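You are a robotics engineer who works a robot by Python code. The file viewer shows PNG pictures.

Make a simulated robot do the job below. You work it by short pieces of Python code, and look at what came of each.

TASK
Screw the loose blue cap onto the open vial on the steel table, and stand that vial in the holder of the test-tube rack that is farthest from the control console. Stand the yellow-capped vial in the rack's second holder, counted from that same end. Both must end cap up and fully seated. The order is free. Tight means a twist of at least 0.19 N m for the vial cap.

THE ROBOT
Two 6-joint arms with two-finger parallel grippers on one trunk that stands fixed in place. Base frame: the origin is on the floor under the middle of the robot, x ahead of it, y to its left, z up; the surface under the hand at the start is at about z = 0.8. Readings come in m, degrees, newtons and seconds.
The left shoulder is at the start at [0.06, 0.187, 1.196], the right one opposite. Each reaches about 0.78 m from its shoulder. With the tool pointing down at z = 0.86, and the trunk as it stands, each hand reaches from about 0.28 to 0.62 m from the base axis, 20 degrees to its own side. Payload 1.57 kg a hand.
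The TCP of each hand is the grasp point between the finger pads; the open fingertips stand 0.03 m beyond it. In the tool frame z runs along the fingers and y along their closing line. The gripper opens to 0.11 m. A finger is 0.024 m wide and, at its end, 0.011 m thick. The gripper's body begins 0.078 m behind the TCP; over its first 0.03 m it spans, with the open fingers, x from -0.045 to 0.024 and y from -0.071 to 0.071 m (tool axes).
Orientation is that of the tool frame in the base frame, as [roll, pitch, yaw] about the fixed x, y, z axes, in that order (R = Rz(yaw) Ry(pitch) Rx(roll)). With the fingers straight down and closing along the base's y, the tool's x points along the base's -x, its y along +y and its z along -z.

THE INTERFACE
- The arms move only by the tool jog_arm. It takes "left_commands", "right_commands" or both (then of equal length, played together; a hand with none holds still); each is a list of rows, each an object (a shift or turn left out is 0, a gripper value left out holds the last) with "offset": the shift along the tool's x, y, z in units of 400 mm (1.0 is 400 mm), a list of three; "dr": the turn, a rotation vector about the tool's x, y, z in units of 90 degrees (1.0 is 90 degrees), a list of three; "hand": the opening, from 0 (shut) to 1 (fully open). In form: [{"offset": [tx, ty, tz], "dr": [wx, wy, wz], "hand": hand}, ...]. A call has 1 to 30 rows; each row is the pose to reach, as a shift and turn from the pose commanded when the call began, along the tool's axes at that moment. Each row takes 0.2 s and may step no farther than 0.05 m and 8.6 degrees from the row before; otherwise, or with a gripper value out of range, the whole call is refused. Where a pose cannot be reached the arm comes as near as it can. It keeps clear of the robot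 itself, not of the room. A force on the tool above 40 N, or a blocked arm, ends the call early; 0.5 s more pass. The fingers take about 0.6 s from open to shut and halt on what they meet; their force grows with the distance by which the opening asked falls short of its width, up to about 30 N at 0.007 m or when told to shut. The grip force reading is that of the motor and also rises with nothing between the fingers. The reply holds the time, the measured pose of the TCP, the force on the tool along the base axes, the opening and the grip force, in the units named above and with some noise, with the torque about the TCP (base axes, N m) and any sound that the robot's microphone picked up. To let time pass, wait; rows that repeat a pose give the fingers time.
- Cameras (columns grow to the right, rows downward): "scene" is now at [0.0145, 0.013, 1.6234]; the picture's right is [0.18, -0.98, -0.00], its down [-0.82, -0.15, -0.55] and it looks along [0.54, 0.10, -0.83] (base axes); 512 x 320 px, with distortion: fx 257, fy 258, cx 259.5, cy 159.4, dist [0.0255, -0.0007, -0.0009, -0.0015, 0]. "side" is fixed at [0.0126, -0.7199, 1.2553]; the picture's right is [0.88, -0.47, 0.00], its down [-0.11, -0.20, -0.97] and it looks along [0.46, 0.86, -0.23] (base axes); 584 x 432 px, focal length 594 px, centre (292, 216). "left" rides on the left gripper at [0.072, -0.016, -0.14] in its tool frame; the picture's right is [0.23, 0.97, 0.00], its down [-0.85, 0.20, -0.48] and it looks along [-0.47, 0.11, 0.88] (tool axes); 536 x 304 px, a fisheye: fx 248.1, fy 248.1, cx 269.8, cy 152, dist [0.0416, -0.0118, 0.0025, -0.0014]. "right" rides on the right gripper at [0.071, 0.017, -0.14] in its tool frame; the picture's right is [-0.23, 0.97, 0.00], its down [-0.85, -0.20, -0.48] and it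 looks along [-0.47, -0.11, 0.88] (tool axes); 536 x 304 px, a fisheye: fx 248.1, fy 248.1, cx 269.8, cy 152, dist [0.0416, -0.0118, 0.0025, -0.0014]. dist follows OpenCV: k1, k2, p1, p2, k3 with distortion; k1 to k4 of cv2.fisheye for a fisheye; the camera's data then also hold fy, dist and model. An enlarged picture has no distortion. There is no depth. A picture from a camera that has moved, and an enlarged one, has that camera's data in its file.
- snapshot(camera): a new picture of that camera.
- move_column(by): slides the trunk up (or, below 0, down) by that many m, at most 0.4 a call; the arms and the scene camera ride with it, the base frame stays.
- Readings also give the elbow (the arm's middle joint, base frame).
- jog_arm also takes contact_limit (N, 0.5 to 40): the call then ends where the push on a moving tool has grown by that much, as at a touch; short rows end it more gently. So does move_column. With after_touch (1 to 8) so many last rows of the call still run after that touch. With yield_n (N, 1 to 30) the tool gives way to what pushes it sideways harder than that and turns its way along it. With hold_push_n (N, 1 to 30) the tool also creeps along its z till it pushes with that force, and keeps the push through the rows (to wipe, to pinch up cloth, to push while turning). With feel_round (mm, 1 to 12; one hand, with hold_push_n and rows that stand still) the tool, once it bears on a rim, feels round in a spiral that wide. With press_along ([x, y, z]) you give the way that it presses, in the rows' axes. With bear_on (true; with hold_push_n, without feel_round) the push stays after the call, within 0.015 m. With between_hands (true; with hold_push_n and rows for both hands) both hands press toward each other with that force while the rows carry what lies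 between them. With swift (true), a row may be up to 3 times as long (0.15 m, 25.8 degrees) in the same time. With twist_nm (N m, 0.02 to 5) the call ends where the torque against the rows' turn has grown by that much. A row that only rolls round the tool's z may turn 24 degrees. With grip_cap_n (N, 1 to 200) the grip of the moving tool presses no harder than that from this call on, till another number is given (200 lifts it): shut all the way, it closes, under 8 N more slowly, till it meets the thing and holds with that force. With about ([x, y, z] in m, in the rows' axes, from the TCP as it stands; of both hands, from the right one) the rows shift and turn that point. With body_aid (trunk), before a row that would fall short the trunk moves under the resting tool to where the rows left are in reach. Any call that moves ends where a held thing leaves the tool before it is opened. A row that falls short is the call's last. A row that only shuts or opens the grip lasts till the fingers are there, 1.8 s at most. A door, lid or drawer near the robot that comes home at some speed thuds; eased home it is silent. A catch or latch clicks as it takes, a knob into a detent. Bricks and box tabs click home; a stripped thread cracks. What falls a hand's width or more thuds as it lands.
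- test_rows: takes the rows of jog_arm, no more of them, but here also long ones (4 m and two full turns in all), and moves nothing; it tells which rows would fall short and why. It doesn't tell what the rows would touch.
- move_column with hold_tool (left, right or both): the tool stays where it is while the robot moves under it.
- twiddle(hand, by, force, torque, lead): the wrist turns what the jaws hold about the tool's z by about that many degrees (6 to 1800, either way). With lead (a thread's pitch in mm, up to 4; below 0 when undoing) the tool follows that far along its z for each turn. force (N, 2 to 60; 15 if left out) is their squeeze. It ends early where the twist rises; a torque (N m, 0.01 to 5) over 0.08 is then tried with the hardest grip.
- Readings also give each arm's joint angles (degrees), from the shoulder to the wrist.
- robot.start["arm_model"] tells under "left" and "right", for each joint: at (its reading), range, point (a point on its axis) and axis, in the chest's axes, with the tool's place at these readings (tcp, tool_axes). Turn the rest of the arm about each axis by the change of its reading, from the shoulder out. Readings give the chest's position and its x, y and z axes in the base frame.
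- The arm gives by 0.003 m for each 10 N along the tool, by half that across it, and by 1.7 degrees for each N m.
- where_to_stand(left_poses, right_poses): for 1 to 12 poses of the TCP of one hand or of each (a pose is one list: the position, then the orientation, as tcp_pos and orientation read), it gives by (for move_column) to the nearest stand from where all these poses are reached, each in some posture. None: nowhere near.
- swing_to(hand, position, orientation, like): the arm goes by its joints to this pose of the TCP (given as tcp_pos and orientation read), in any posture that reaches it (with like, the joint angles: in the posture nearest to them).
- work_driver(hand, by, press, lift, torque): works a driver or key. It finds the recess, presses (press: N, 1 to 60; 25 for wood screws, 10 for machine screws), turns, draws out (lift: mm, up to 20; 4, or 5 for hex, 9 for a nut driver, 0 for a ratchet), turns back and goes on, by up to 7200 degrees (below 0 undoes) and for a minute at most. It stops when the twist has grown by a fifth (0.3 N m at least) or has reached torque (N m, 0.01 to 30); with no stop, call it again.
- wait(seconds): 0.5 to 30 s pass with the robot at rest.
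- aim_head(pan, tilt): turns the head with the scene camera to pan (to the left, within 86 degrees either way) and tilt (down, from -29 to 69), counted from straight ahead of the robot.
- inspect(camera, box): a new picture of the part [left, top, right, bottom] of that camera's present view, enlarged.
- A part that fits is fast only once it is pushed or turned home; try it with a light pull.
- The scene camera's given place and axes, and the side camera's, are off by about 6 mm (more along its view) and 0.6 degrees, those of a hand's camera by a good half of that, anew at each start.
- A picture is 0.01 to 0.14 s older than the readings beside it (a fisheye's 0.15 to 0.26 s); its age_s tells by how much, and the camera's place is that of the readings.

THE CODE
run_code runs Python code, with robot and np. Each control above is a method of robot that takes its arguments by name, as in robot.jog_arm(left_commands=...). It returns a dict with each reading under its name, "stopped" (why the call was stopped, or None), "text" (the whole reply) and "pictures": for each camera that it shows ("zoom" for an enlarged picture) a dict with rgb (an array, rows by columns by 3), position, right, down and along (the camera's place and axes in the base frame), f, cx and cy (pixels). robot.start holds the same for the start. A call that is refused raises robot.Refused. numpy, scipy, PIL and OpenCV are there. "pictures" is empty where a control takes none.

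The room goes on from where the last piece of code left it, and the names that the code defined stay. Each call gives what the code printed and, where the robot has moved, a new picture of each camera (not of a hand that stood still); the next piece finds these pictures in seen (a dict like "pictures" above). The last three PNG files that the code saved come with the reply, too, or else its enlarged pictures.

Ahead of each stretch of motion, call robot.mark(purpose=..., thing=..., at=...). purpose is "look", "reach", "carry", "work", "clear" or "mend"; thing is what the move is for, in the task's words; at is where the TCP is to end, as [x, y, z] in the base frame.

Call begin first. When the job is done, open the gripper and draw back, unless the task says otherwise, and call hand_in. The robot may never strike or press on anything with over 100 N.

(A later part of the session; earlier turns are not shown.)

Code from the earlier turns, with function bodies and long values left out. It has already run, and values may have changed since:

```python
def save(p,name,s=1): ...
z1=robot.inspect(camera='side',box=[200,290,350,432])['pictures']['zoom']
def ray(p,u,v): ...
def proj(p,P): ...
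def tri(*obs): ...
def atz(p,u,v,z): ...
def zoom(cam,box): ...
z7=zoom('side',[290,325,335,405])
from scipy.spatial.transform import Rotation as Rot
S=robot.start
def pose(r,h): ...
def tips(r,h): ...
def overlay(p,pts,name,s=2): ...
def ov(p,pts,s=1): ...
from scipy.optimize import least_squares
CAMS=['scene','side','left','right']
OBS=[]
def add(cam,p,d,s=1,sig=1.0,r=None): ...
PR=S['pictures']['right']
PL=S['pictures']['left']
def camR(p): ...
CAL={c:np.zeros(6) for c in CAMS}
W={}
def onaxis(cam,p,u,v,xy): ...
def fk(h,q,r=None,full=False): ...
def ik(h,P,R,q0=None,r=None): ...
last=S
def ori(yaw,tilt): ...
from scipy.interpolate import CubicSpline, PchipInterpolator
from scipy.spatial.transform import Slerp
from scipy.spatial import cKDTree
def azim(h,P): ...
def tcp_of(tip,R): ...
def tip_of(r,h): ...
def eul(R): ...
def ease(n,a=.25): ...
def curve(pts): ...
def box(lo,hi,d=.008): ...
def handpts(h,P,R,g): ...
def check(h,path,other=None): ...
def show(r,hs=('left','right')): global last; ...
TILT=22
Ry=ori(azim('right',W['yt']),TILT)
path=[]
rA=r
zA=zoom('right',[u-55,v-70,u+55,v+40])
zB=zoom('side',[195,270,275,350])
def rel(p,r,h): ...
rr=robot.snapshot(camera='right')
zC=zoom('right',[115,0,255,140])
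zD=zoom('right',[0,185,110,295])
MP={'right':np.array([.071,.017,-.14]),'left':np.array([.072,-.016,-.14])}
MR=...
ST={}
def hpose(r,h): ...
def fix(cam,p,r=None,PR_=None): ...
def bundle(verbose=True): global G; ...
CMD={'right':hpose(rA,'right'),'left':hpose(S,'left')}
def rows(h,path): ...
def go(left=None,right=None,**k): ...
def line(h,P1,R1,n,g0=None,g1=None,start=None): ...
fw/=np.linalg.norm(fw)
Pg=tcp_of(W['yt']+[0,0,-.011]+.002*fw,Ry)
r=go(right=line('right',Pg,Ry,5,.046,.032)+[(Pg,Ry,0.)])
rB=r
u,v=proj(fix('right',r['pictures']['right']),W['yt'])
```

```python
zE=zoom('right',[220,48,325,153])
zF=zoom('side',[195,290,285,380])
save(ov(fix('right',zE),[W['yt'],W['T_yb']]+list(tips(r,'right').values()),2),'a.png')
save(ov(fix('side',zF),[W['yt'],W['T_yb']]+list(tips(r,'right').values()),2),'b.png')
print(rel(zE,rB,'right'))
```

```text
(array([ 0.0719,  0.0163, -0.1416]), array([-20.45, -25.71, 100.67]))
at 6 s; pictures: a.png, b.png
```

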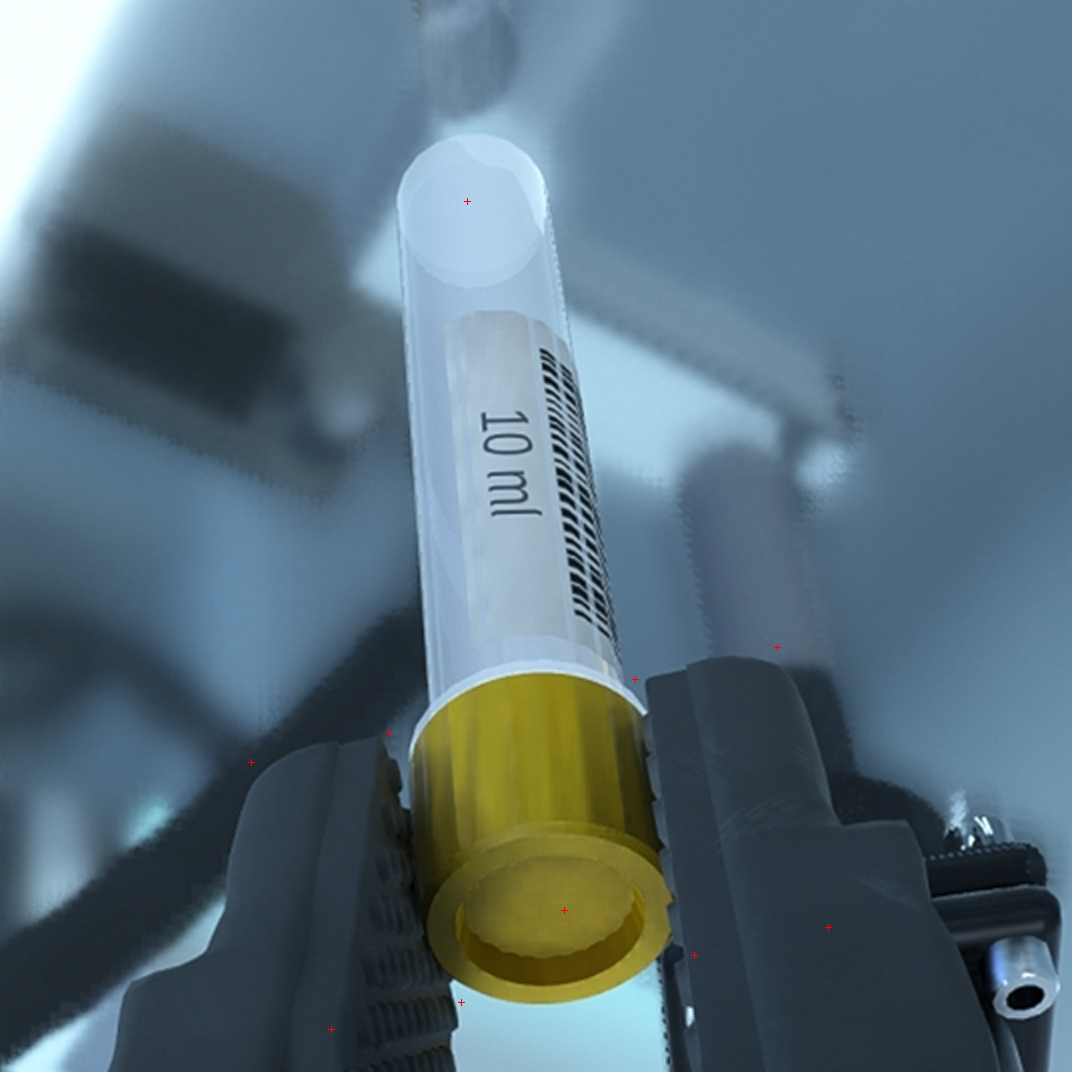

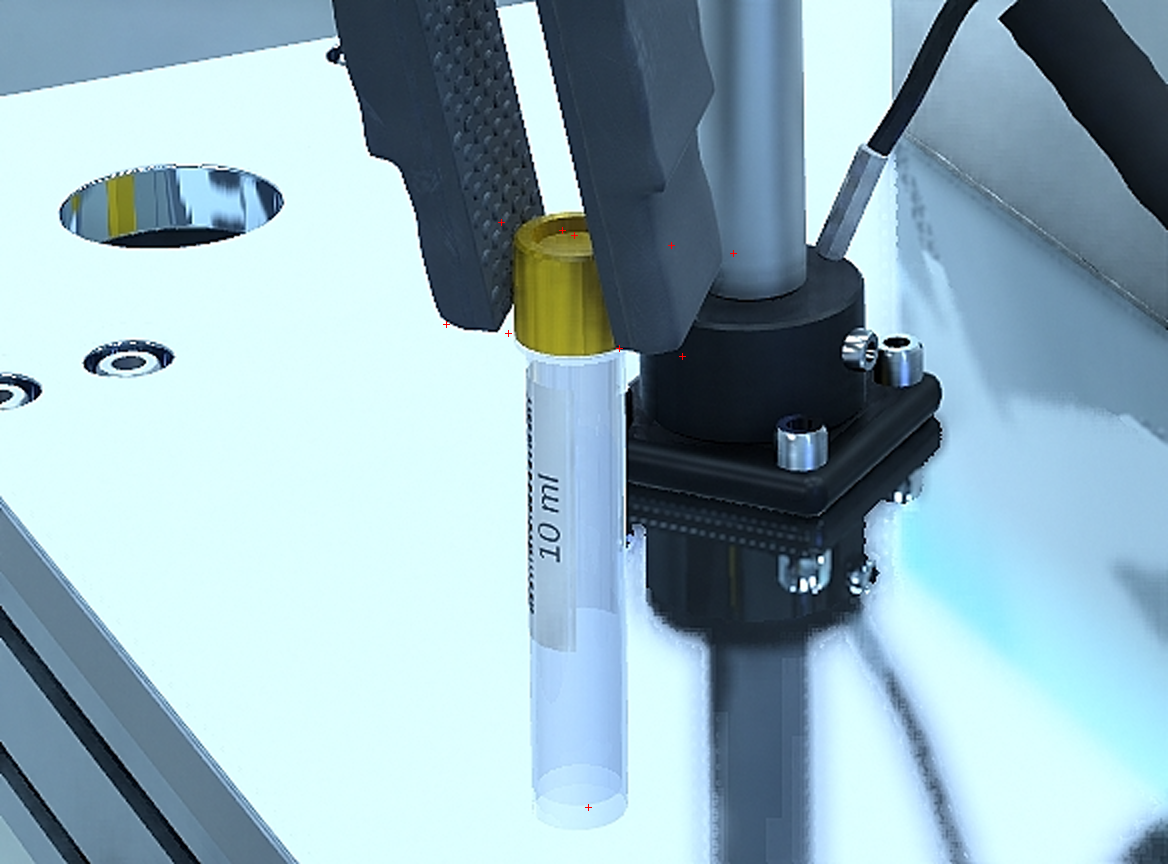

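```python
botT=Ry.T@(W['T_yb']-Pg)   # vial bottom in tool frame
topT=Ry.T@(W['yt']-Pg)
b0=W['T_yb'];h2=W['h2']
c,s=curve([b0,b0+[0,-.001,.035],[.358,.045,.905],[.42,-.04,.975],[.53,-.075,1.022],[.59,h2[1],1.024],h2+[-.002,0,.04],h2+[0,0,.012]])
path=[]
for u in ease(22,.2):
    b=c(u);R=ori(azim('right',b),TILT);path.append((b-R@botT,R,None))
check('right',path)
t=robot.test_rows(right_commands=rows('right',path))['text'];print(t)
if 'every row' in t:
    robot.mark(purpose='carry',thing='yellow-capped vial',at=(path[-1][0]-[0,0,.096]).tolist())
    rC=go(right=path)
    u,v=proj(fix('right',PR),h2)
    zG=zoom('right',[u-40,v-35,u+40,v+45])
    u,v=proj(fix('side',S['pictures']['side']),h2)
    zH=zoom('side',[u-50,v-85,u+50,v+15])
    P,R=CMD['right'];pts=[h2,W['h1'],W['r3'],P+R@botT,P+R@topT]
    save(ov(fix('right',zG,PR_=CMD['right']),pts,2),'a.png');save(ov(fix('side',zH),pts+list(tips(rC,'right').values()),2),'b.png')
```

```text
0 [0.351 0.088 0.895] [-42.9  41.6   0.  126.8  -1.4 -10.5   0.8] 0.0 hands 0.092
1 [0.351 0.087 0.908] [-42.9  38.8   0.  127.4  -1.8  -8.2   1.2] 0.0 hands 0.088
2 [0.351 0.086 0.928] [-42.8  34.9   0.  127.9  -3.   -4.9   2.5] 0.0 hands 0.082
3 [0.352 0.079 0.951] [-41.9  30.    0.  129.1 -13.4  -1.1  12.8] 0.0 hands 0.083
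4 [0.355 0.064 0.974] [-39.9  24.8   0.  130.6   6.    2.6  -6.6] 0.0 hands 0.081
5 [0.359 0.047 0.994] [-37.6  20.2   0.  131.6   2.6   6.2  -3.2] 0.0 hands 0.081
6 [0.366 0.031 1.011] [-35.   16.5   0.  131.8   1.7   9.6  -2.3] 0.0 hands 0.08
7 [0.376 0.011 1.026] [-31.6  13.6   0.  131.2   1.3  13.1  -1.9] 0.0 hands 0.075
8 [ 0.39  -0.008  1.041] [-27.9  11.7   0.  129.6   1.   16.7  -1.6] 0.0 hands 0.068
9 [ 0.406 -0.026  1.054] [-24.4  10.8   0.  127.    0.9  20.2  -1.4] 0.0 hands 0.061
10 [ 0.422 -0.04   1.066] [-21.7  10.8   0.  123.4   0.7  23.7  -1.2] 0.0 hands 0.06
11 [ 0.441 -0.05   1.078] [-19.4  11.7   0.  118.8   0.6  27.5  -1.1] 0.0 hands 0.064
12 [ 0.463 -0.059  1.091] [-17.3  13.6   0.  112.8   0.5  31.6  -1. ] 0.0 hands 0.073
13 [ 0.487 -0.066  1.102] [-15.4  16.4   0.  106.    0.4  35.7  -0.8] 0.0 hands 0.082
14 [ 0.512 -0.072  1.109] [-13.9  19.9   0.   98.6   0.4  39.5  -0.7] 0.0 hands 0.087
15 [ 0.537 -0.075  1.113] [-12.9  24.2   0.   91.1   0.3  42.7  -0.7] 0.0 hands 0.093
16 [ 0.563 -0.077  1.114] [-12.   29.1   0.   82.7   0.3  46.2  -0.6] 0.0 hands 0.1
17 [ 0.589 -0.078  1.114] [-11.4  34.6   0.   73.2   0.3  50.2  -0.5] 0.0 hands 0.107
18 [ 0.615 -0.078  1.106] [-10.9  41.    0.   63.6   0.2  53.5  -0.5] 0.0 hands 0.115
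19 [ 0.621 -0.078  1.092] [-10.7  43.1   0.   62.9   0.2  52.   -0.5] 0.0 hands 0.117
20 [ 0.622 -0.078  1.077] [-10.7  43.9   0.   64.6   0.2  49.5  -0.5] 0.0 hands 0.117
21 [ 0.622 -0.078  1.072] [-10.7  44.2   0.   65.3   0.3  48.4  -0.5] 0.0 hands 0.117
every row is in reach
t 11.3 stopped None
left tip [0.4393 0.136  1.1668] [-180.0, -0.1, -180.0] F [-0.6, -0.4, -0.1] T [-0.01, 0.01, 0.01] gap 0.1101 0.0 [-7.8, 19.5, 0.0, 80.8, 0.1, 79.7, 7.8]
right tip [ 0.6212 -0.0803  1.0735] [-179.9, 22.0, -169.0] F [0.3, 0.4, 0.7] T [-0.02, 0.02, 0.03] gap 0.0194 29.6 [-10.9, 43.1, 0.0, 66.8, 0.0, 48.0, -0.1]
chest [0.0021, -0.0012, 1.196] {"right joints allow a turn about the tool's z of": [170.0, -170.0]}
right reading - aim [-0.5 -2.1  1.7]
at 11 s; pictures: scene, right, side, a.png, b.png
```

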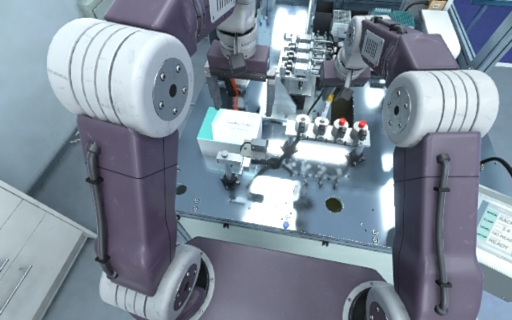

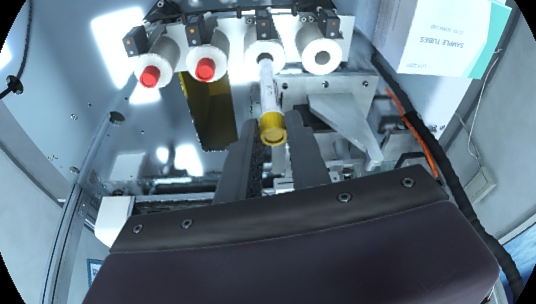

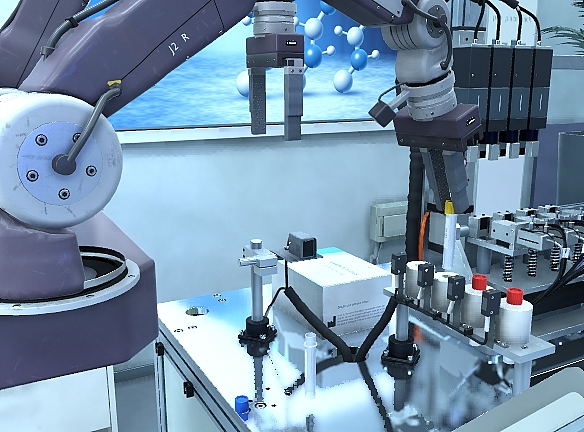

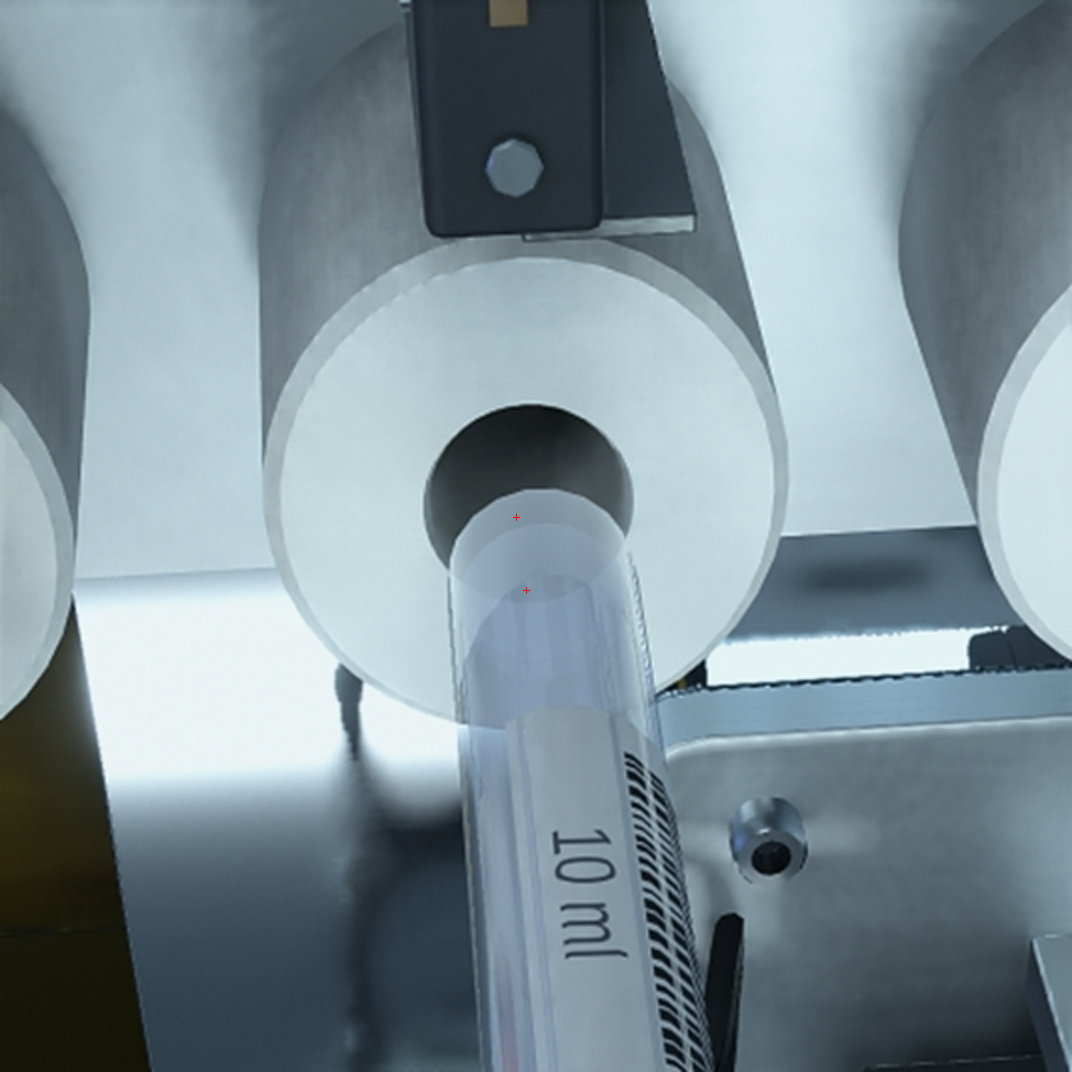

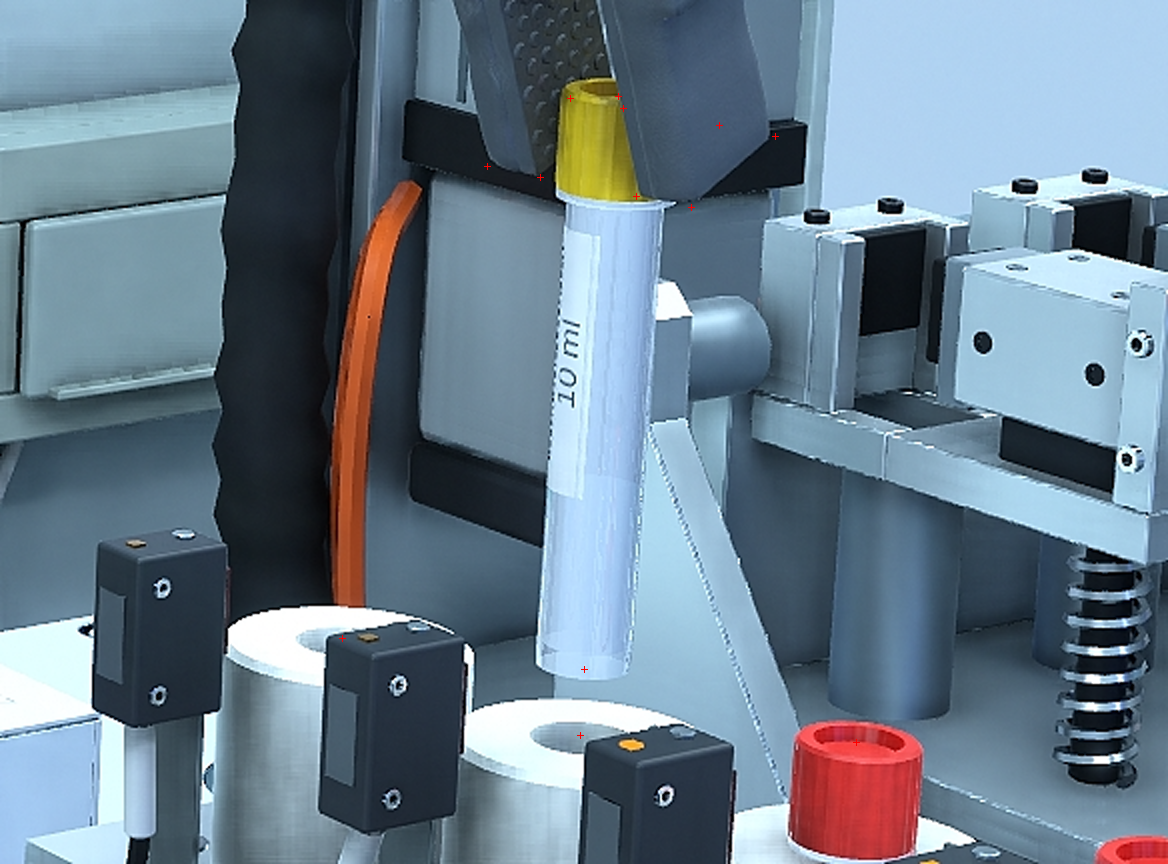

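```python
zI=zoom('right',[245,35,355,150])
zJ=zoom('right',[130,25,230,125])
save(zI,'a.png',2);save(zJ,'b.png',2)
```

```text
at 11 s; pictures: a.png, b.png
```

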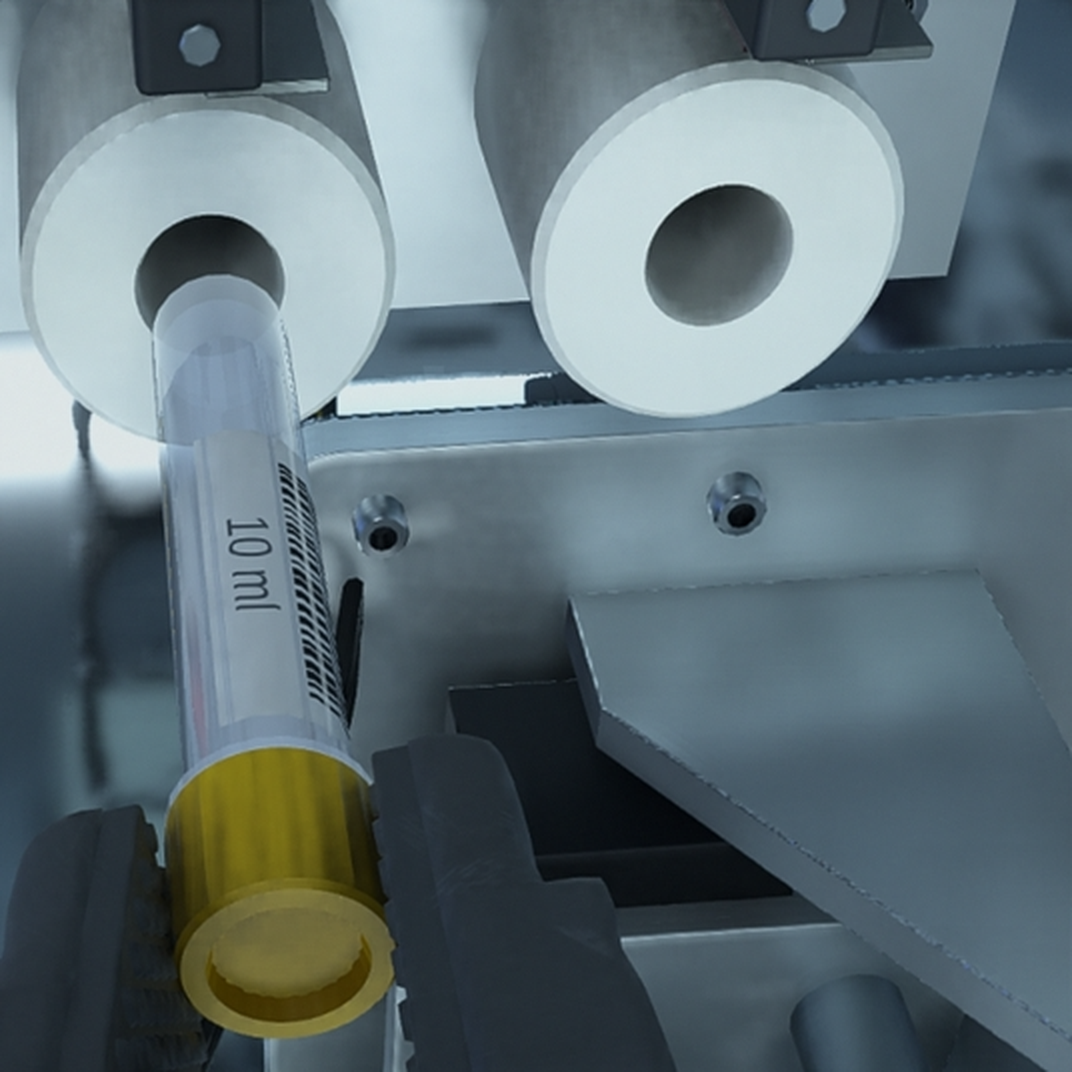

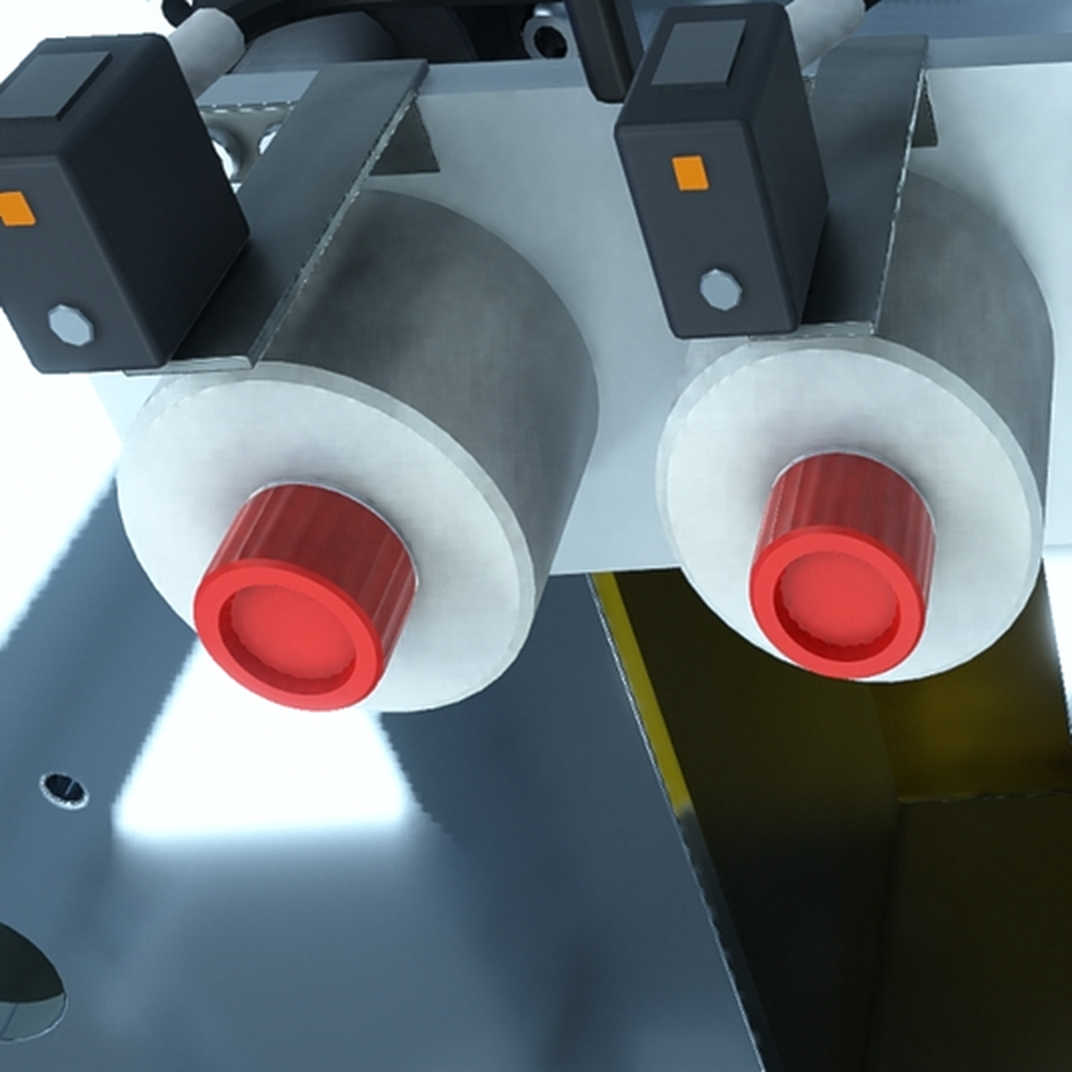

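```python
add('right',zG,{'h2':(529,502),'ybC':(540,575)},s=2,sig=2,r=rC)
add('right',zI,{'h1':(719,255),'ytC':(287,963)},s=2,sig=2,r=rC)
add('right',zI,{('right','p',1,-1):(139,806),('right','p',1,1):(372,753)},s=2,sig=5,r=rC)
add('right',zJ,{'r3':(836,604),'r4':(288,637)},s=2,sig=2,r=rC)
add('side',zH,{'h2':(581,737),'ybC':(583,662),'ytC':(615,93),'r3':(858,741),'h1':(344,641)},s=2,sig=2,r=rC)
add('side',zH,{('right','p',1,1):(539,175),('right','p',1,-1):(642,195)},s=2,sig=4,r=rC)
bundle()
print('foot - hole',((W['ybC']-W['h2'])*1e3).round(1),'top - foot',((W['ytC']-W['ybC'])*1e3).round(1))
print('true - CMD',((hpose(rC,'right')[0]-CMD['right'][0])*1e3).round(1))
q=fix('right',zG,rC);print('hole dia',np.linalg.norm(atz(q,424/2,503/2,W['h2'][2])-atz(q,634/2,500/2,W['h2'][2])))
```

```text
scene [-6.4  0.1 13.2] [-0.11 -0.09  0.26]
side [-1.3 -2.9  2.7] [ 0.15 -0.03  0.07]
left [ 0.3 -1.  -2.9] [ 0.01  0.02 -0.18]
right [-3.4  0.4 -2.8] [ 0.15 -0.03 -0.19]
('right', 0.0) [ 0.4 -1.1 -0.2] [-0.03 -0.   -0.03]
('left', 0.0) [ 0.3 -1.3  0.7] [-0.06 -0.01 -0.  ]
('right', 3.8) [-0.5  0.3  0.7] [-0.04  0.05  0.06]
('right', 11.3) [ 0.4  0.6 -0.1] [-0.02 -0.03  0.02]
G [ 0.0116  0.0008  0.0302  0.0237  0.0251  0.0458 -0.0869  0.7996] rms 0.37
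bt [ 0.3098 -0.0099  0.8167] [0.7 0.6 1.1]
h1 [ 0.6198 -0.0163  0.9693] [0.7 0.6 0.9]
h2 [ 0.6197 -0.079   0.9693] [0.7 0.5 0.9]
ot [ 0.413  -0.0262  0.8977] [0.6 0.5 0.9]
r3 [ 0.6196 -0.1419  0.9873] [0.7 0.6 0.9]
r4 [ 0.6194 -0.2045  0.9873] [0.7 0.6 0.9]
ybC [ 0.6186 -0.0791  0.983 ] [0.7 0.6 0.9]
yt [0.3492 0.0859 0.9013] [0.6 0.6 0.9]
ytC [ 0.6181 -0.0803  1.0843] [0.7 0.5 0.9]
foot - hole [-1.  -0.  13.7] top - foot [ -0.5  -1.2 101.3]
true - CMD [-0.1 -1.5  1.6]
hole dia 0.018322117781522963
at 11 s; pictures: none, as the robot has not moved
```

```python
def insert_path(h,r,foot,top,hole,ztop):
    P,R=hpose(r,h);CMD[h]=(P,R)
    a=(top-foot)/np.linalg.norm(top-foot);L=np.linalg.norm(top-foot)
    R1=Rot.from_rotvec(np.cross(a,[0,0,1])).as_matrix()@R
    fT=R.T@(foot-P)
    zs=np.r_[hole[2]+.006,np.linspace(hole[2]-.004,ztop-L+.004,8),ztop-L+.002,ztop-L+.001,ztop-L,ztop-L-.001,ztop-L-.002]
    return [(np.r_[hole[:2],z]-R1@fT,R1,None) for z in zs]
path=insert_path('right',rC,W['ybC'],W['ytC'],W['h2'],W['r3'][2])
robot.mark(purpose='carry',thing='yellow-capped vial',at=path[-1][0].tolist())
rD=go(right=path,contact_limit=5);print(rD['text'])
zK=zoom('side',[390,240,510,340]);save(zK,'a.png',2)
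zL=zoom('right',[215,65,335,185]);save(zL,'b.png',1.5)
```

```text
t 16.3 stopped None
left tip [0.4386 0.136  1.1671] [-180.0, -0.1, -180.0] F [0.3, 0.6, 0.1] T [-0.02, -0.03, 0.0] gap 0.1101 0.0 [-7.8, 19.5, 0.0, 80.8, 0.0, 79.7, 7.8]
right tip [ 0.6226 -0.0794  0.9753] [-179.3, 22.1, -168.7] F [-0.1, 0.3, 3.3] T [-0.04, -0.06, 0.05] gap 0.0194 30.1 [-11.3, 51.5, 0.0, 73.7, -1.2, 32.7, 1.0]
chest [0.0019, -0.0007, 1.1946] {"right joints allow a turn about the tool's z of": [170.0, -170.0]}
right reading - aim [-0.7 -1.   0.9]
time: 16.3
left_tcp_pos: [0.4387, 0.136, 1.1971]
left_orientation: [-180.0, -0.1, -180.0]
left_ft_force: [0.3, 0.6, 0.1]
left_wrist_torque: [-0.02, -0.03, 0.0]
left_finger_gap: 0.1101
left_gripper_force: 0.0
left_joint angles: [-7.8, 19.5, 0.0, 80.8, 0.0, 79.7, 7.8]
left_elbow: [0.1878, 0.167, 1.4542]
right_tcp_pos: [0.6115, -0.0813, 1.0031]
right_orientation: [-179.3, 22.1, -168.7]
right_ft_force: [-0.1, 0.3, 3.3]
right_wrist_torque: [-0.04, -0.06, 0.05]
right_finger_gap: 0.0194
right_gripper_force: 30.1
right_joint angles: [-11.3, 51.5, 0.0, 73.7, -1.2, 32.7, 1.0]
right_elbow: [0.3011, -0.1396, 1.3486]
right joints allow a turn about the tool's z of: [170.0, -170.0]
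trunk travel left (down, up): [-0.724, 0.266]
chest position: [0.0019, -0.0007, 1.1946]
chest axes: [[1.0, 0.0, -0.0012], [0.0, 1.0, -0.0002], [0.0012, 0.0002, 1.0]]
head pan, tilt: [10.3, 56.5]
at 16 s; pictures: scene, right, side, a.png, b.png
```

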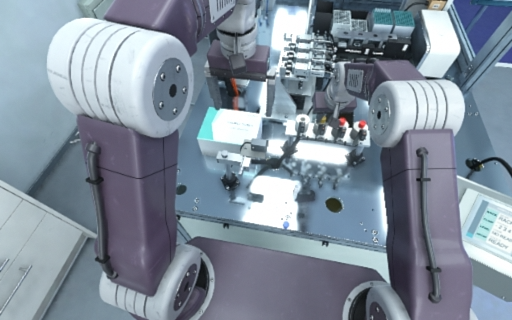

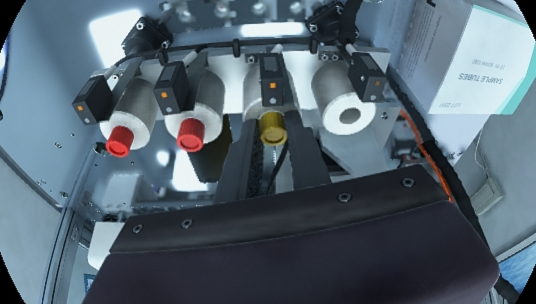

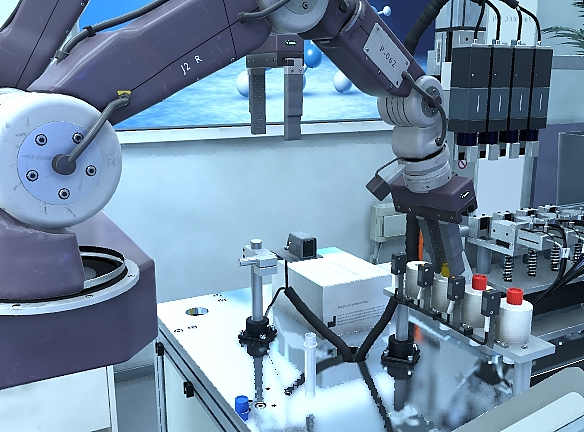

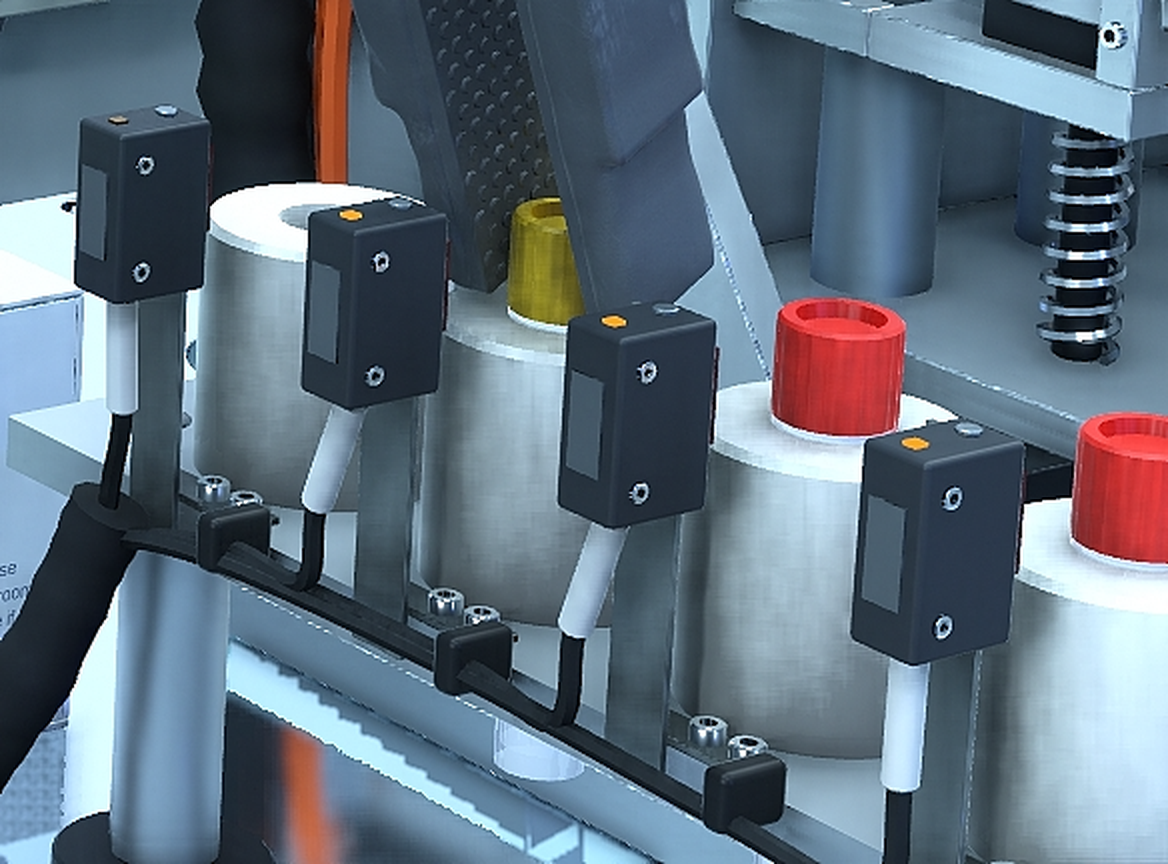

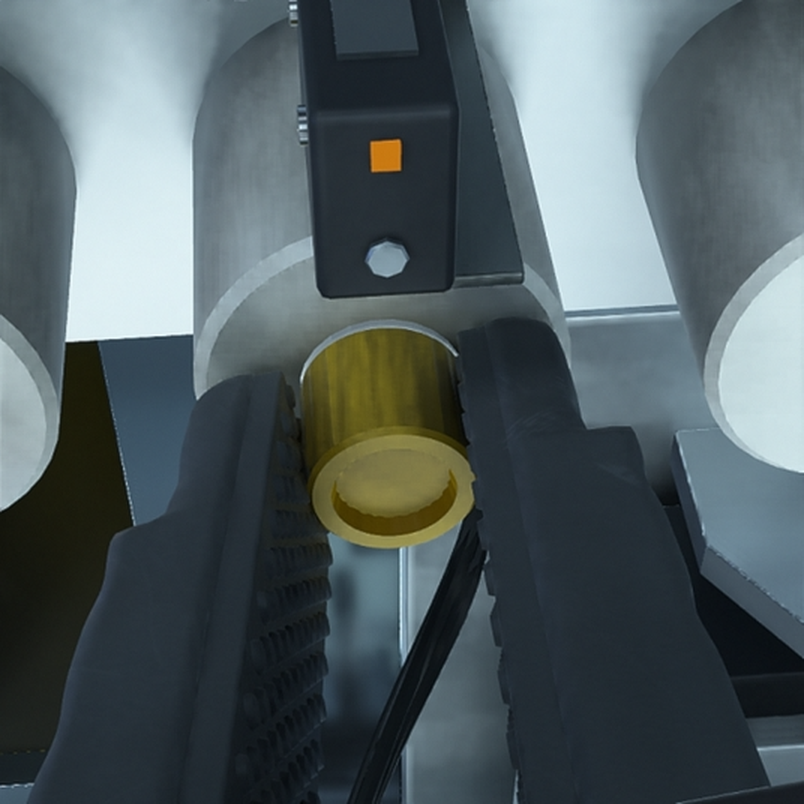

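```python
FLIP=np.diag([-1.,-1,1])
OB={'rack':box([.555,-.26,.9],[.66,.04,.996]),'table':box([.3,-.6,.799],[.7,.3,.8],.015),
    'console':np.array([[.2985+.1514*a,-.3669-.0568*a-b,.8+(.1354+.0765*a)*c] for a in np.linspace(0,1,20) for b in (0,.02,.04) for c in np.linspace(0,1,20)]),
    'vial':box(np.r_[W['ot'][:2]-.008,.8],np.r_[W['ot'][:2]+.008,.898]),
    'post':np.vstack([box([.375,.135,.96],[.45,.15,.975]),box([.415,.12,.945],[.45,.225,.98]),box([.44,.075,.96],[.5,.16,1.01]),box([.42,.19,.8],[.44,.21,.98])])}
def clear(h,path):
    g=last[h+'_finger_gap'];res={k:[] for k in OB}
    for P,R,gg in path:
        g=g if gg is None else gg
        t=cKDTree(handpts(h,P,R,g))
        for k in OB: res[k].append(t.query(OB[k])[0].min())
    print(h,{k:(round(min(v),3),int(np.argmin(v))) for k,v in res.items()})
Rh=ori(80,70)@FLIP
Ph=np.r_[W['ot'][:2],.852]-.014*Rh[:,2]
qh,e=ik('right',Ph,Rh,[10,80,0,90,75,65,0]);print(qh,e)
Pp=Ph-.025*Rh[:,2]+[0,0,.02]
qp,e=ik('right',Pp,Rh,qh);print(qp,e)
P0,R0=CMD['right']
P1=P0+[-.015,0,.06]
rel_path=[(P0,R0,.036)]+line('right',P1,R0,4,.036,.04)
q1,e=ik('right',P1,R0)
qm=np.array([3,48,0,97,35,42,0.])
sp=CubicSpline([0,.5,1],[q1,qm,qp],bc_type='natural')
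N=20
pr=[(*fk('right',sp(u)),.04+.015*u) for u in ease(N)]
pr[-1]=(Pp,Rh,.055)
Rc=ori(-55,0)
c,s=curve([tip_of(last,'left'),[.35,.05,1.03],W['bt']+[.003,.004,.09],W['bt']+[0,0,.025]])
pl=[(tcp_of(c(u),ori(-55*u,0)),ori(-55*u,0),.11+(.044-.11)*min(1,1.4*u)) for u in ease(N)]
check('right',pr,pl);check('left',pl,pr);clear('right',pr);clear('left',pl)
print(max(np.degrees(Rot.from_matrix(a[1].T@b[1]).magnitude()) for a,b in zip(pr,pr[1:])))
print(robot.test_rows(right_commands=rows('right',rel_path+pr),left_commands=rows('left',[(*CMD['left'],None)]*5+pl))['text'])
hp=cKDTree(handpts('right',Ph,Rh,.016)[-2500:])
print([hp.query(handpts('left',tcp_of(W['ot']+[0,0,-.008],ori(y,0)),ori(y,0),.03))[0].min().round(3) for y in range(0,360,30)])
```

```text
[13.8 84.1  0.  96.2 86.4 70.  -0.3] 0.0
[ 17.9  78.5   0.  101.1  81.9  70.1   0.5] 0.0
0 [ 0.606 -0.08   1.032] [-11.4  43.6   0.   75.4  -0.9  39.8   1.6] 0.0 hands 0.113
1 [ 0.599 -0.084  1.025] [-10.6  43.4   0.   76.9   1.   39.6   1.4] 0.0 hands 0.115
2 [ 0.588 -0.089  1.015] [-9.3 43.3  0.  79.2  4.  39.2  1.3] 0.0 hands 0.117
3 [ 0.573 -0.095  1.002] [-7.8 43.2  0.  82.   7.7 38.8  1. ] 0.0 hands 0.117
4 [ 0.557 -0.101  0.989] [-6.  43.2  0.  85.  11.9 38.6  0.8] 0.0 hands 0.117
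5 [ 0.54  -0.105  0.975] [-4.2 43.4  0.  87.9 16.2 38.5  0.6] 0.0 hands 0.114
6 [ 0.522 -0.108  0.962] [-2.4 43.9  0.  90.6 20.7 38.8  0.4] 0.0 hands 0.105
7 [ 0.503 -0.109  0.948] [-0.6 44.8  0.  93.1 25.3 39.4  0.2] 0.0 hands 0.094
8 [ 0.484 -0.108  0.935] [ 1.2 46.2  0.  95.2 30.  40.4  0.1] 0.0 hands 0.083
9 [ 0.465 -0.104  0.923] [ 3. 48.  0. 97. 35. 42.  0.] 0.0 hands 0.074
10 [ 0.447 -0.097  0.911] [ 4.8 50.4  0.  98.4 40.2 44.1 -0. ] 0.0 hands 0.069
11 [ 0.43  -0.088  0.901] [ 6.6 53.3  0.  99.5 45.6 46.8 -0. ] 0.0 hands 0.07
12 [ 0.416 -0.076  0.893] [  8.4  56.7   0.  100.2  51.2  49.8  -0. ] 0.0 hands 0.068
13 [ 0.406 -0.064  0.887] [ 10.3  60.4   0.  100.7  56.9  53.3   0. ] 0.0 hands 0.07
14 [ 0.4   -0.052  0.883] [1.21e+01 6.44e+01 0.00e+00 1.01e+02 6.28e+01 5.70e+01 1.00e-01] 0.0 hands 0.067
15 [ 0.399 -0.043  0.88 ] [ 13.9  68.7   0.  101.1  68.6  60.9   0.2] 0.0 hands 0.047
16 [ 0.402 -0.037  0.879] [ 15.5  72.6   0.  101.1  74.   64.6   0.3] 0.0 hands 0.037
17 [ 0.406 -0.034  0.877] [ 16.8  75.7   0.  101.1  78.2  67.5   0.4] 0.0 hands 0.034
18 [ 0.41  -0.034  0.875] [ 17.6  77.8   0.  101.1  81.   69.4   0.5] 0.0 hands 0.034
19 [ 0.412 -0.035  0.875] [ 17.9  78.5   0.  101.1  81.9  70.1   0.5] 0.0 hands 0.035
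0 [0.436 0.134 1.165] [-8.  19.4  0.  81.7 -0.  78.9  7.5] 0.0 hands 0.113
1 [0.43  0.129 1.157] [-8.9 18.4  0.  84.9 -0.  76.7  6.9] 0.0 hands 0.115
2 [0.42  0.12  1.146] [-10.5  17.    0.   89.5  -0.   73.5   6.1] 0.0 hands 0.117
3 [0.409 0.11  1.131] [-12.4  15.7   0.   94.9  -0.   69.4   5. ] 0.0 hands 0.117
4 [0.396 0.099 1.114] [-14.7  14.8   0.  100.2  -0.   65.    4. ] 0.0 hands 0.117
5 [0.385 0.088 1.096] [-17.   14.4   0.  104.9  -0.   60.6   2.9] 0.0 hands 0.114
6 [0.374 0.077 1.078] [-19.4  14.6   0.  109.1  -0.   56.3   1.9] 0.0 hands 0.105
7 [0.364 0.066 1.06 ] [-21.7  15.4   0.  112.7  -0.   51.9   0.9] 0.0 hands 0.094
8 [0.355 0.056 1.041] [-2.400e+01  1.670e+01  0.000e+00  1.158e+02 -0.000e+00  4.750e+01
 -1.000e-01] 0.0 hands 0.083
9 [0.346 0.045 1.021] [-26.3  18.6   0.  118.2  -0.   43.2  -1.1] 0.0 hands 0.074
10 [0.338 0.034 1.002] [-28.8  21.    0.  120.2  -0.   38.8  -2. ] 0.0 hands 0.069
11 [0.33  0.022 0.981] [-31.4  23.9   0.  121.6  -0.   34.5  -2.8] 0.0 hands 0.07
12 [0.323 0.011 0.96 ] [-33.8  27.3   0.  122.4  -0.   30.3  -3.8] 0.0 hands 0.068
13 [0.318 0.002 0.939] [-3.570e+01  3.100e+01  0.000e+00  1.227e+02 -1.000e-01  2.620e+01
 -5.100e+00] 0.0 hands 0.07
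14 [ 0.314 -0.004  0.917] [-3.700e+01  3.500e+01  0.000e+00  1.227e+02 -1.000e-01  2.230e+01
 -7.200e+00] 0.0 hands 0.067
15 [ 0.312 -0.007  0.895] [-3.760e+01  3.910e+01  0.000e+00  1.224e+02 -1.000e-01  1.850e+01
 -9.900e+00] 0.0 hands 0.047
16 [ 0.311 -0.009  0.874] [-3.800e+01  4.310e+01  0.000e+00  1.217e+02 -1.000e-01  1.520e+01
 -1.250e+01] 0.0 hands 0.037
17 [ 0.31  -0.01   0.857] [-3.820e+01  4.640e+01  0.000e+00  1.209e+02 -1.000e-01  1.260e+01
 -1.460e+01] 0.0 hands 0.034
18 [ 0.31  -0.01   0.846] [-3.830e+01  4.860e+01  0.000e+00  1.203e+02 -1.000e-01  1.110e+01
 -1.610e+01] 0.0 hands 0.034
19 [ 0.31  -0.01   0.842] [-3.83e+01  4.94e+01  0.00e+00  1.20e+02 -1.00e-01  1.06e+01 -1.66e+01] 0.0 hands 0.035
right {'rack': (np.float64(0.001), 3), 'table': (np.float64(0.064), 17), 'console': (np.float64(0.029), 19), 'vial': (np.float64(0.004), 15), 'post': (np.float64(0.124), 15)}
left {'rack': (np.float64(0.172), 15), 'table': (np.float64(0.042), 19), 'console': (np.float64(0.288), 19), 'vial': (np.float64(0.057), 19), 'post': (np.float64(0.063), 8)}
10.246363967233256
every row is in reach
[np.float64(0.041), np.float64(0.041), np.float64(0.043), np.float64(0.045), np.float64(0.05), np.float64(0.039), np.float64(0.041), np.float64(0.028), np.float64(0.038), np.float64(0.052), np.float64(0.03), np.float64(0.032)]
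at 16 s; pictures: scene, side
```

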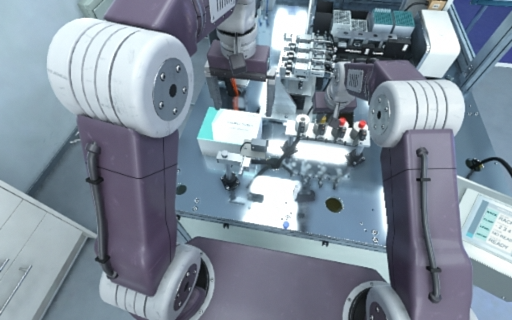

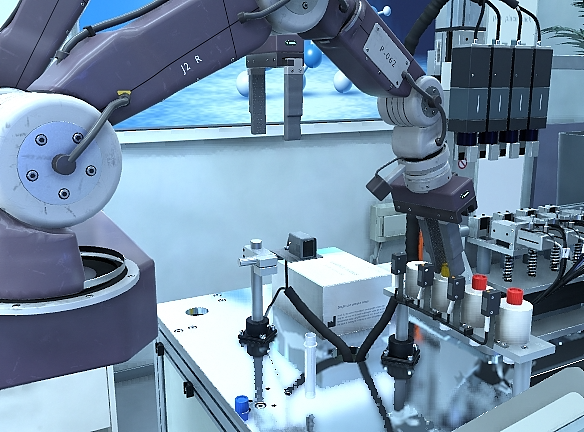

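```python
np.set_printoptions(suppress=True,linewidth=200)
N=24
Pp=Ph-.028*Rh[:,2]+[0,0,.006]
tp_=Pp+.03*Rh[:,2]
cr,s=curve([P0+.03*R0[:,2],P0+.03*R0[:,2]+[-.003,0,.035],[.59,-.08,1.04],[.52,-.08,1.035],[.445,-.068,.985],[.413,-.05,.92],tp_])
qp,e=ik('right',Pp,Rh,qh)
sp=CubicSpline([0,.5,1],[q1,qm,qp],bc_type='natural')
N=27
ws=np.r_[np.zeros(3),ease(N-5,.15),1,1]
pr=[(P0,R0,.036)]
for u,w in zip(ease(N,.15),ws):
    R=R0 if w==0 else (Rh if w>.9999 else fk('right',sp(w))[1]);R=Rot.from_matrix(R).as_matrix()
    pr.append((tcp_of(cr(u),R),R,.036+.012*u))
pl=[(*CMD['left'],None)]*6+[(tcp_of(c(u),ori(-50*u,0)),ori(-50*u,0),.11+(.044-.11)*min(1,1.4*u)) for u in ease(N-5)]
Rc=ori(-50,0)
check('right',pr,pl);clear('right',pr[5:]);clear('left',pl)
print(max(np.degrees(Rot.from_matrix(a[1].T@b[1]).magnitude()) for a,b in zip(pr,pr[1:])))
print(robot.test_rows(right_commands=rows('right',pr),left_commands=rows('left',pl))['text'])
print(cKDTree(handpts('right',Ph,Rh,.035)).query(handpts('left',tcp_of(W['bt']-[0,0,.012],Rc),Rc,.03))[0].min())
```

```text
0 [ 0.623 -0.079  0.974] [-11.4  52.4   0.   72.1  -1.4  33.9   1.3] 0.0 hands 0.128
1 [ 0.623 -0.079  0.978] [-11.4  52.    0.   72.   -1.4  34.4   1.3] 0.0 hands 0.128
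2 [ 0.623 -0.079  0.987] [-11.4  51.    0.   71.8  -1.4  35.6   1.2] 0.0 hands 0.128
3 [ 0.622 -0.079  1.   ] [-11.4  49.5   0.   71.7  -1.3  37.2   1.2] 0.0 hands 0.127
4 [ 0.619 -0.079  1.013] [-11.3  48.1   0.   71.   -0.6  39.8   1.4] 0.0 hands 0.129
5 [ 0.61  -0.079  1.028] [-10.8  46.    0.   71.1   1.3  43.1   2. ] 0.0 hands 0.133
6 [ 0.597 -0.08   1.038] [-10.   43.9   0.   72.1   3.8  46.1   3.3] 0.0 hands 0.121
7 [ 0.583 -0.08   1.04 ] [-9.2 42.6  0.  73.7  6.4 47.8  4.9] 0.0 hands 0.119
8 [ 0.568 -0.08   1.039] [-8.4 41.2  0.  76.2  9.  48.8  6.5] 0.0 hands 0.114
9 [ 0.552 -0.08   1.038] [-7.5 39.6  0.  79.2 11.8 49.5  8.1] 0.0 hands 0.106
10 [ 0.536 -0.08   1.037] [-6.5 38.3  0.  82.1 14.7 50.4  9.7] 0.0 hands 0.097
11 [ 0.52  -0.08   1.035] [-5.3 37.3  0.  84.5 17.6 51.5 11.2] 0.0 hands 0.082
12 [ 0.506 -0.079  1.031] [-4.  37.   0.  86.6 20.8 52.7 12.6] 0.0 hands 0.071
13 [ 0.492 -0.078  1.025] [-2.6 37.1  0.  88.8 24.3 53.6 13.7] 0.0 hands 0.063
14 [ 0.478 -0.076  1.016] [-1.  37.9  0.  91.  28.2 54.3 14.4] 0.0 hands 0.058
15 [ 0.465 -0.073  1.006] [ 0.8 39.3  0.  93.  32.5 55.3 14.7] 0.0 hands 0.059
16 [ 0.454 -0.07   0.995] [ 2.9 41.4  0.  94.6 37.  56.4 14.6] 0.0 hands 0.066
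17 [ 0.444 -0.068  0.984] [ 5.1 44.1  0.  95.9 41.7 57.9 14.3] 0.0 hands 0.073
18 [ 0.435 -0.065  0.972] [ 7.4 47.2  0.  97.3 46.7 59.3 13.5] 0.0 hands 0.077
19 [ 0.427 -0.061  0.959] [ 9.8 50.9  0.  98.9 52.1 60.5 12. ] 0.0 hands 0.083
20 [ 0.42  -0.057  0.945] [ 12.1  55.2   0.  100.5  57.7  61.8  10. ] 0.0 hands 0.076
21 [ 0.415 -0.053  0.93 ] [ 14.3  60.1   0.  101.6  63.5  63.5   7.8] 0.0 hands 0.07
22 [ 0.413 -0.049  0.916] [ 16.3  65.5   0.  102.   69.2  65.6   5.7] 0.0 hands 0.061
23 [ 0.412 -0.046  0.901] [ 18.   70.9   0.  102.2  74.7  67.8   3.6] 0.0 hands 0.054
24 [ 0.411 -0.042  0.887] [ 18.8  75.6   0.  101.8  79.   69.5   1.8] 0.0 hands 0.05
25 [ 0.411 -0.04   0.874] [ 18.8  78.8   0.  100.5  80.9  70.1   0.8] 0.0 hands 0.045
26 [ 0.411 -0.038  0.865] [18.5 80.4  0.  99.1 81.3 70.1  0.5] 0.0 hands 0.043
27 [ 0.411 -0.037  0.862] [18.4 81.   0.  98.6 81.4 70.1  0.4] 0.0 hands 0.042
right {'rack': (np.float64(0.027), 0), 'table': (np.float64(0.051), 22), 'console': (np.float64(0.024), 20), 'vial': (np.float64(0.015), 22), 'post': (np.float64(0.115), 14)}
left {'rack': (np.float64(0.172), 23), 'table': (np.float64(0.042), 27), 'console': (np.float64(0.287), 27), 'vial': (np.float64(0.058), 27), 'post': (np.float64(0.064), 15)}
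8.699028744607007
every row is in reach
0.04185892832122715
at 16 s; pictures: scene, side
```

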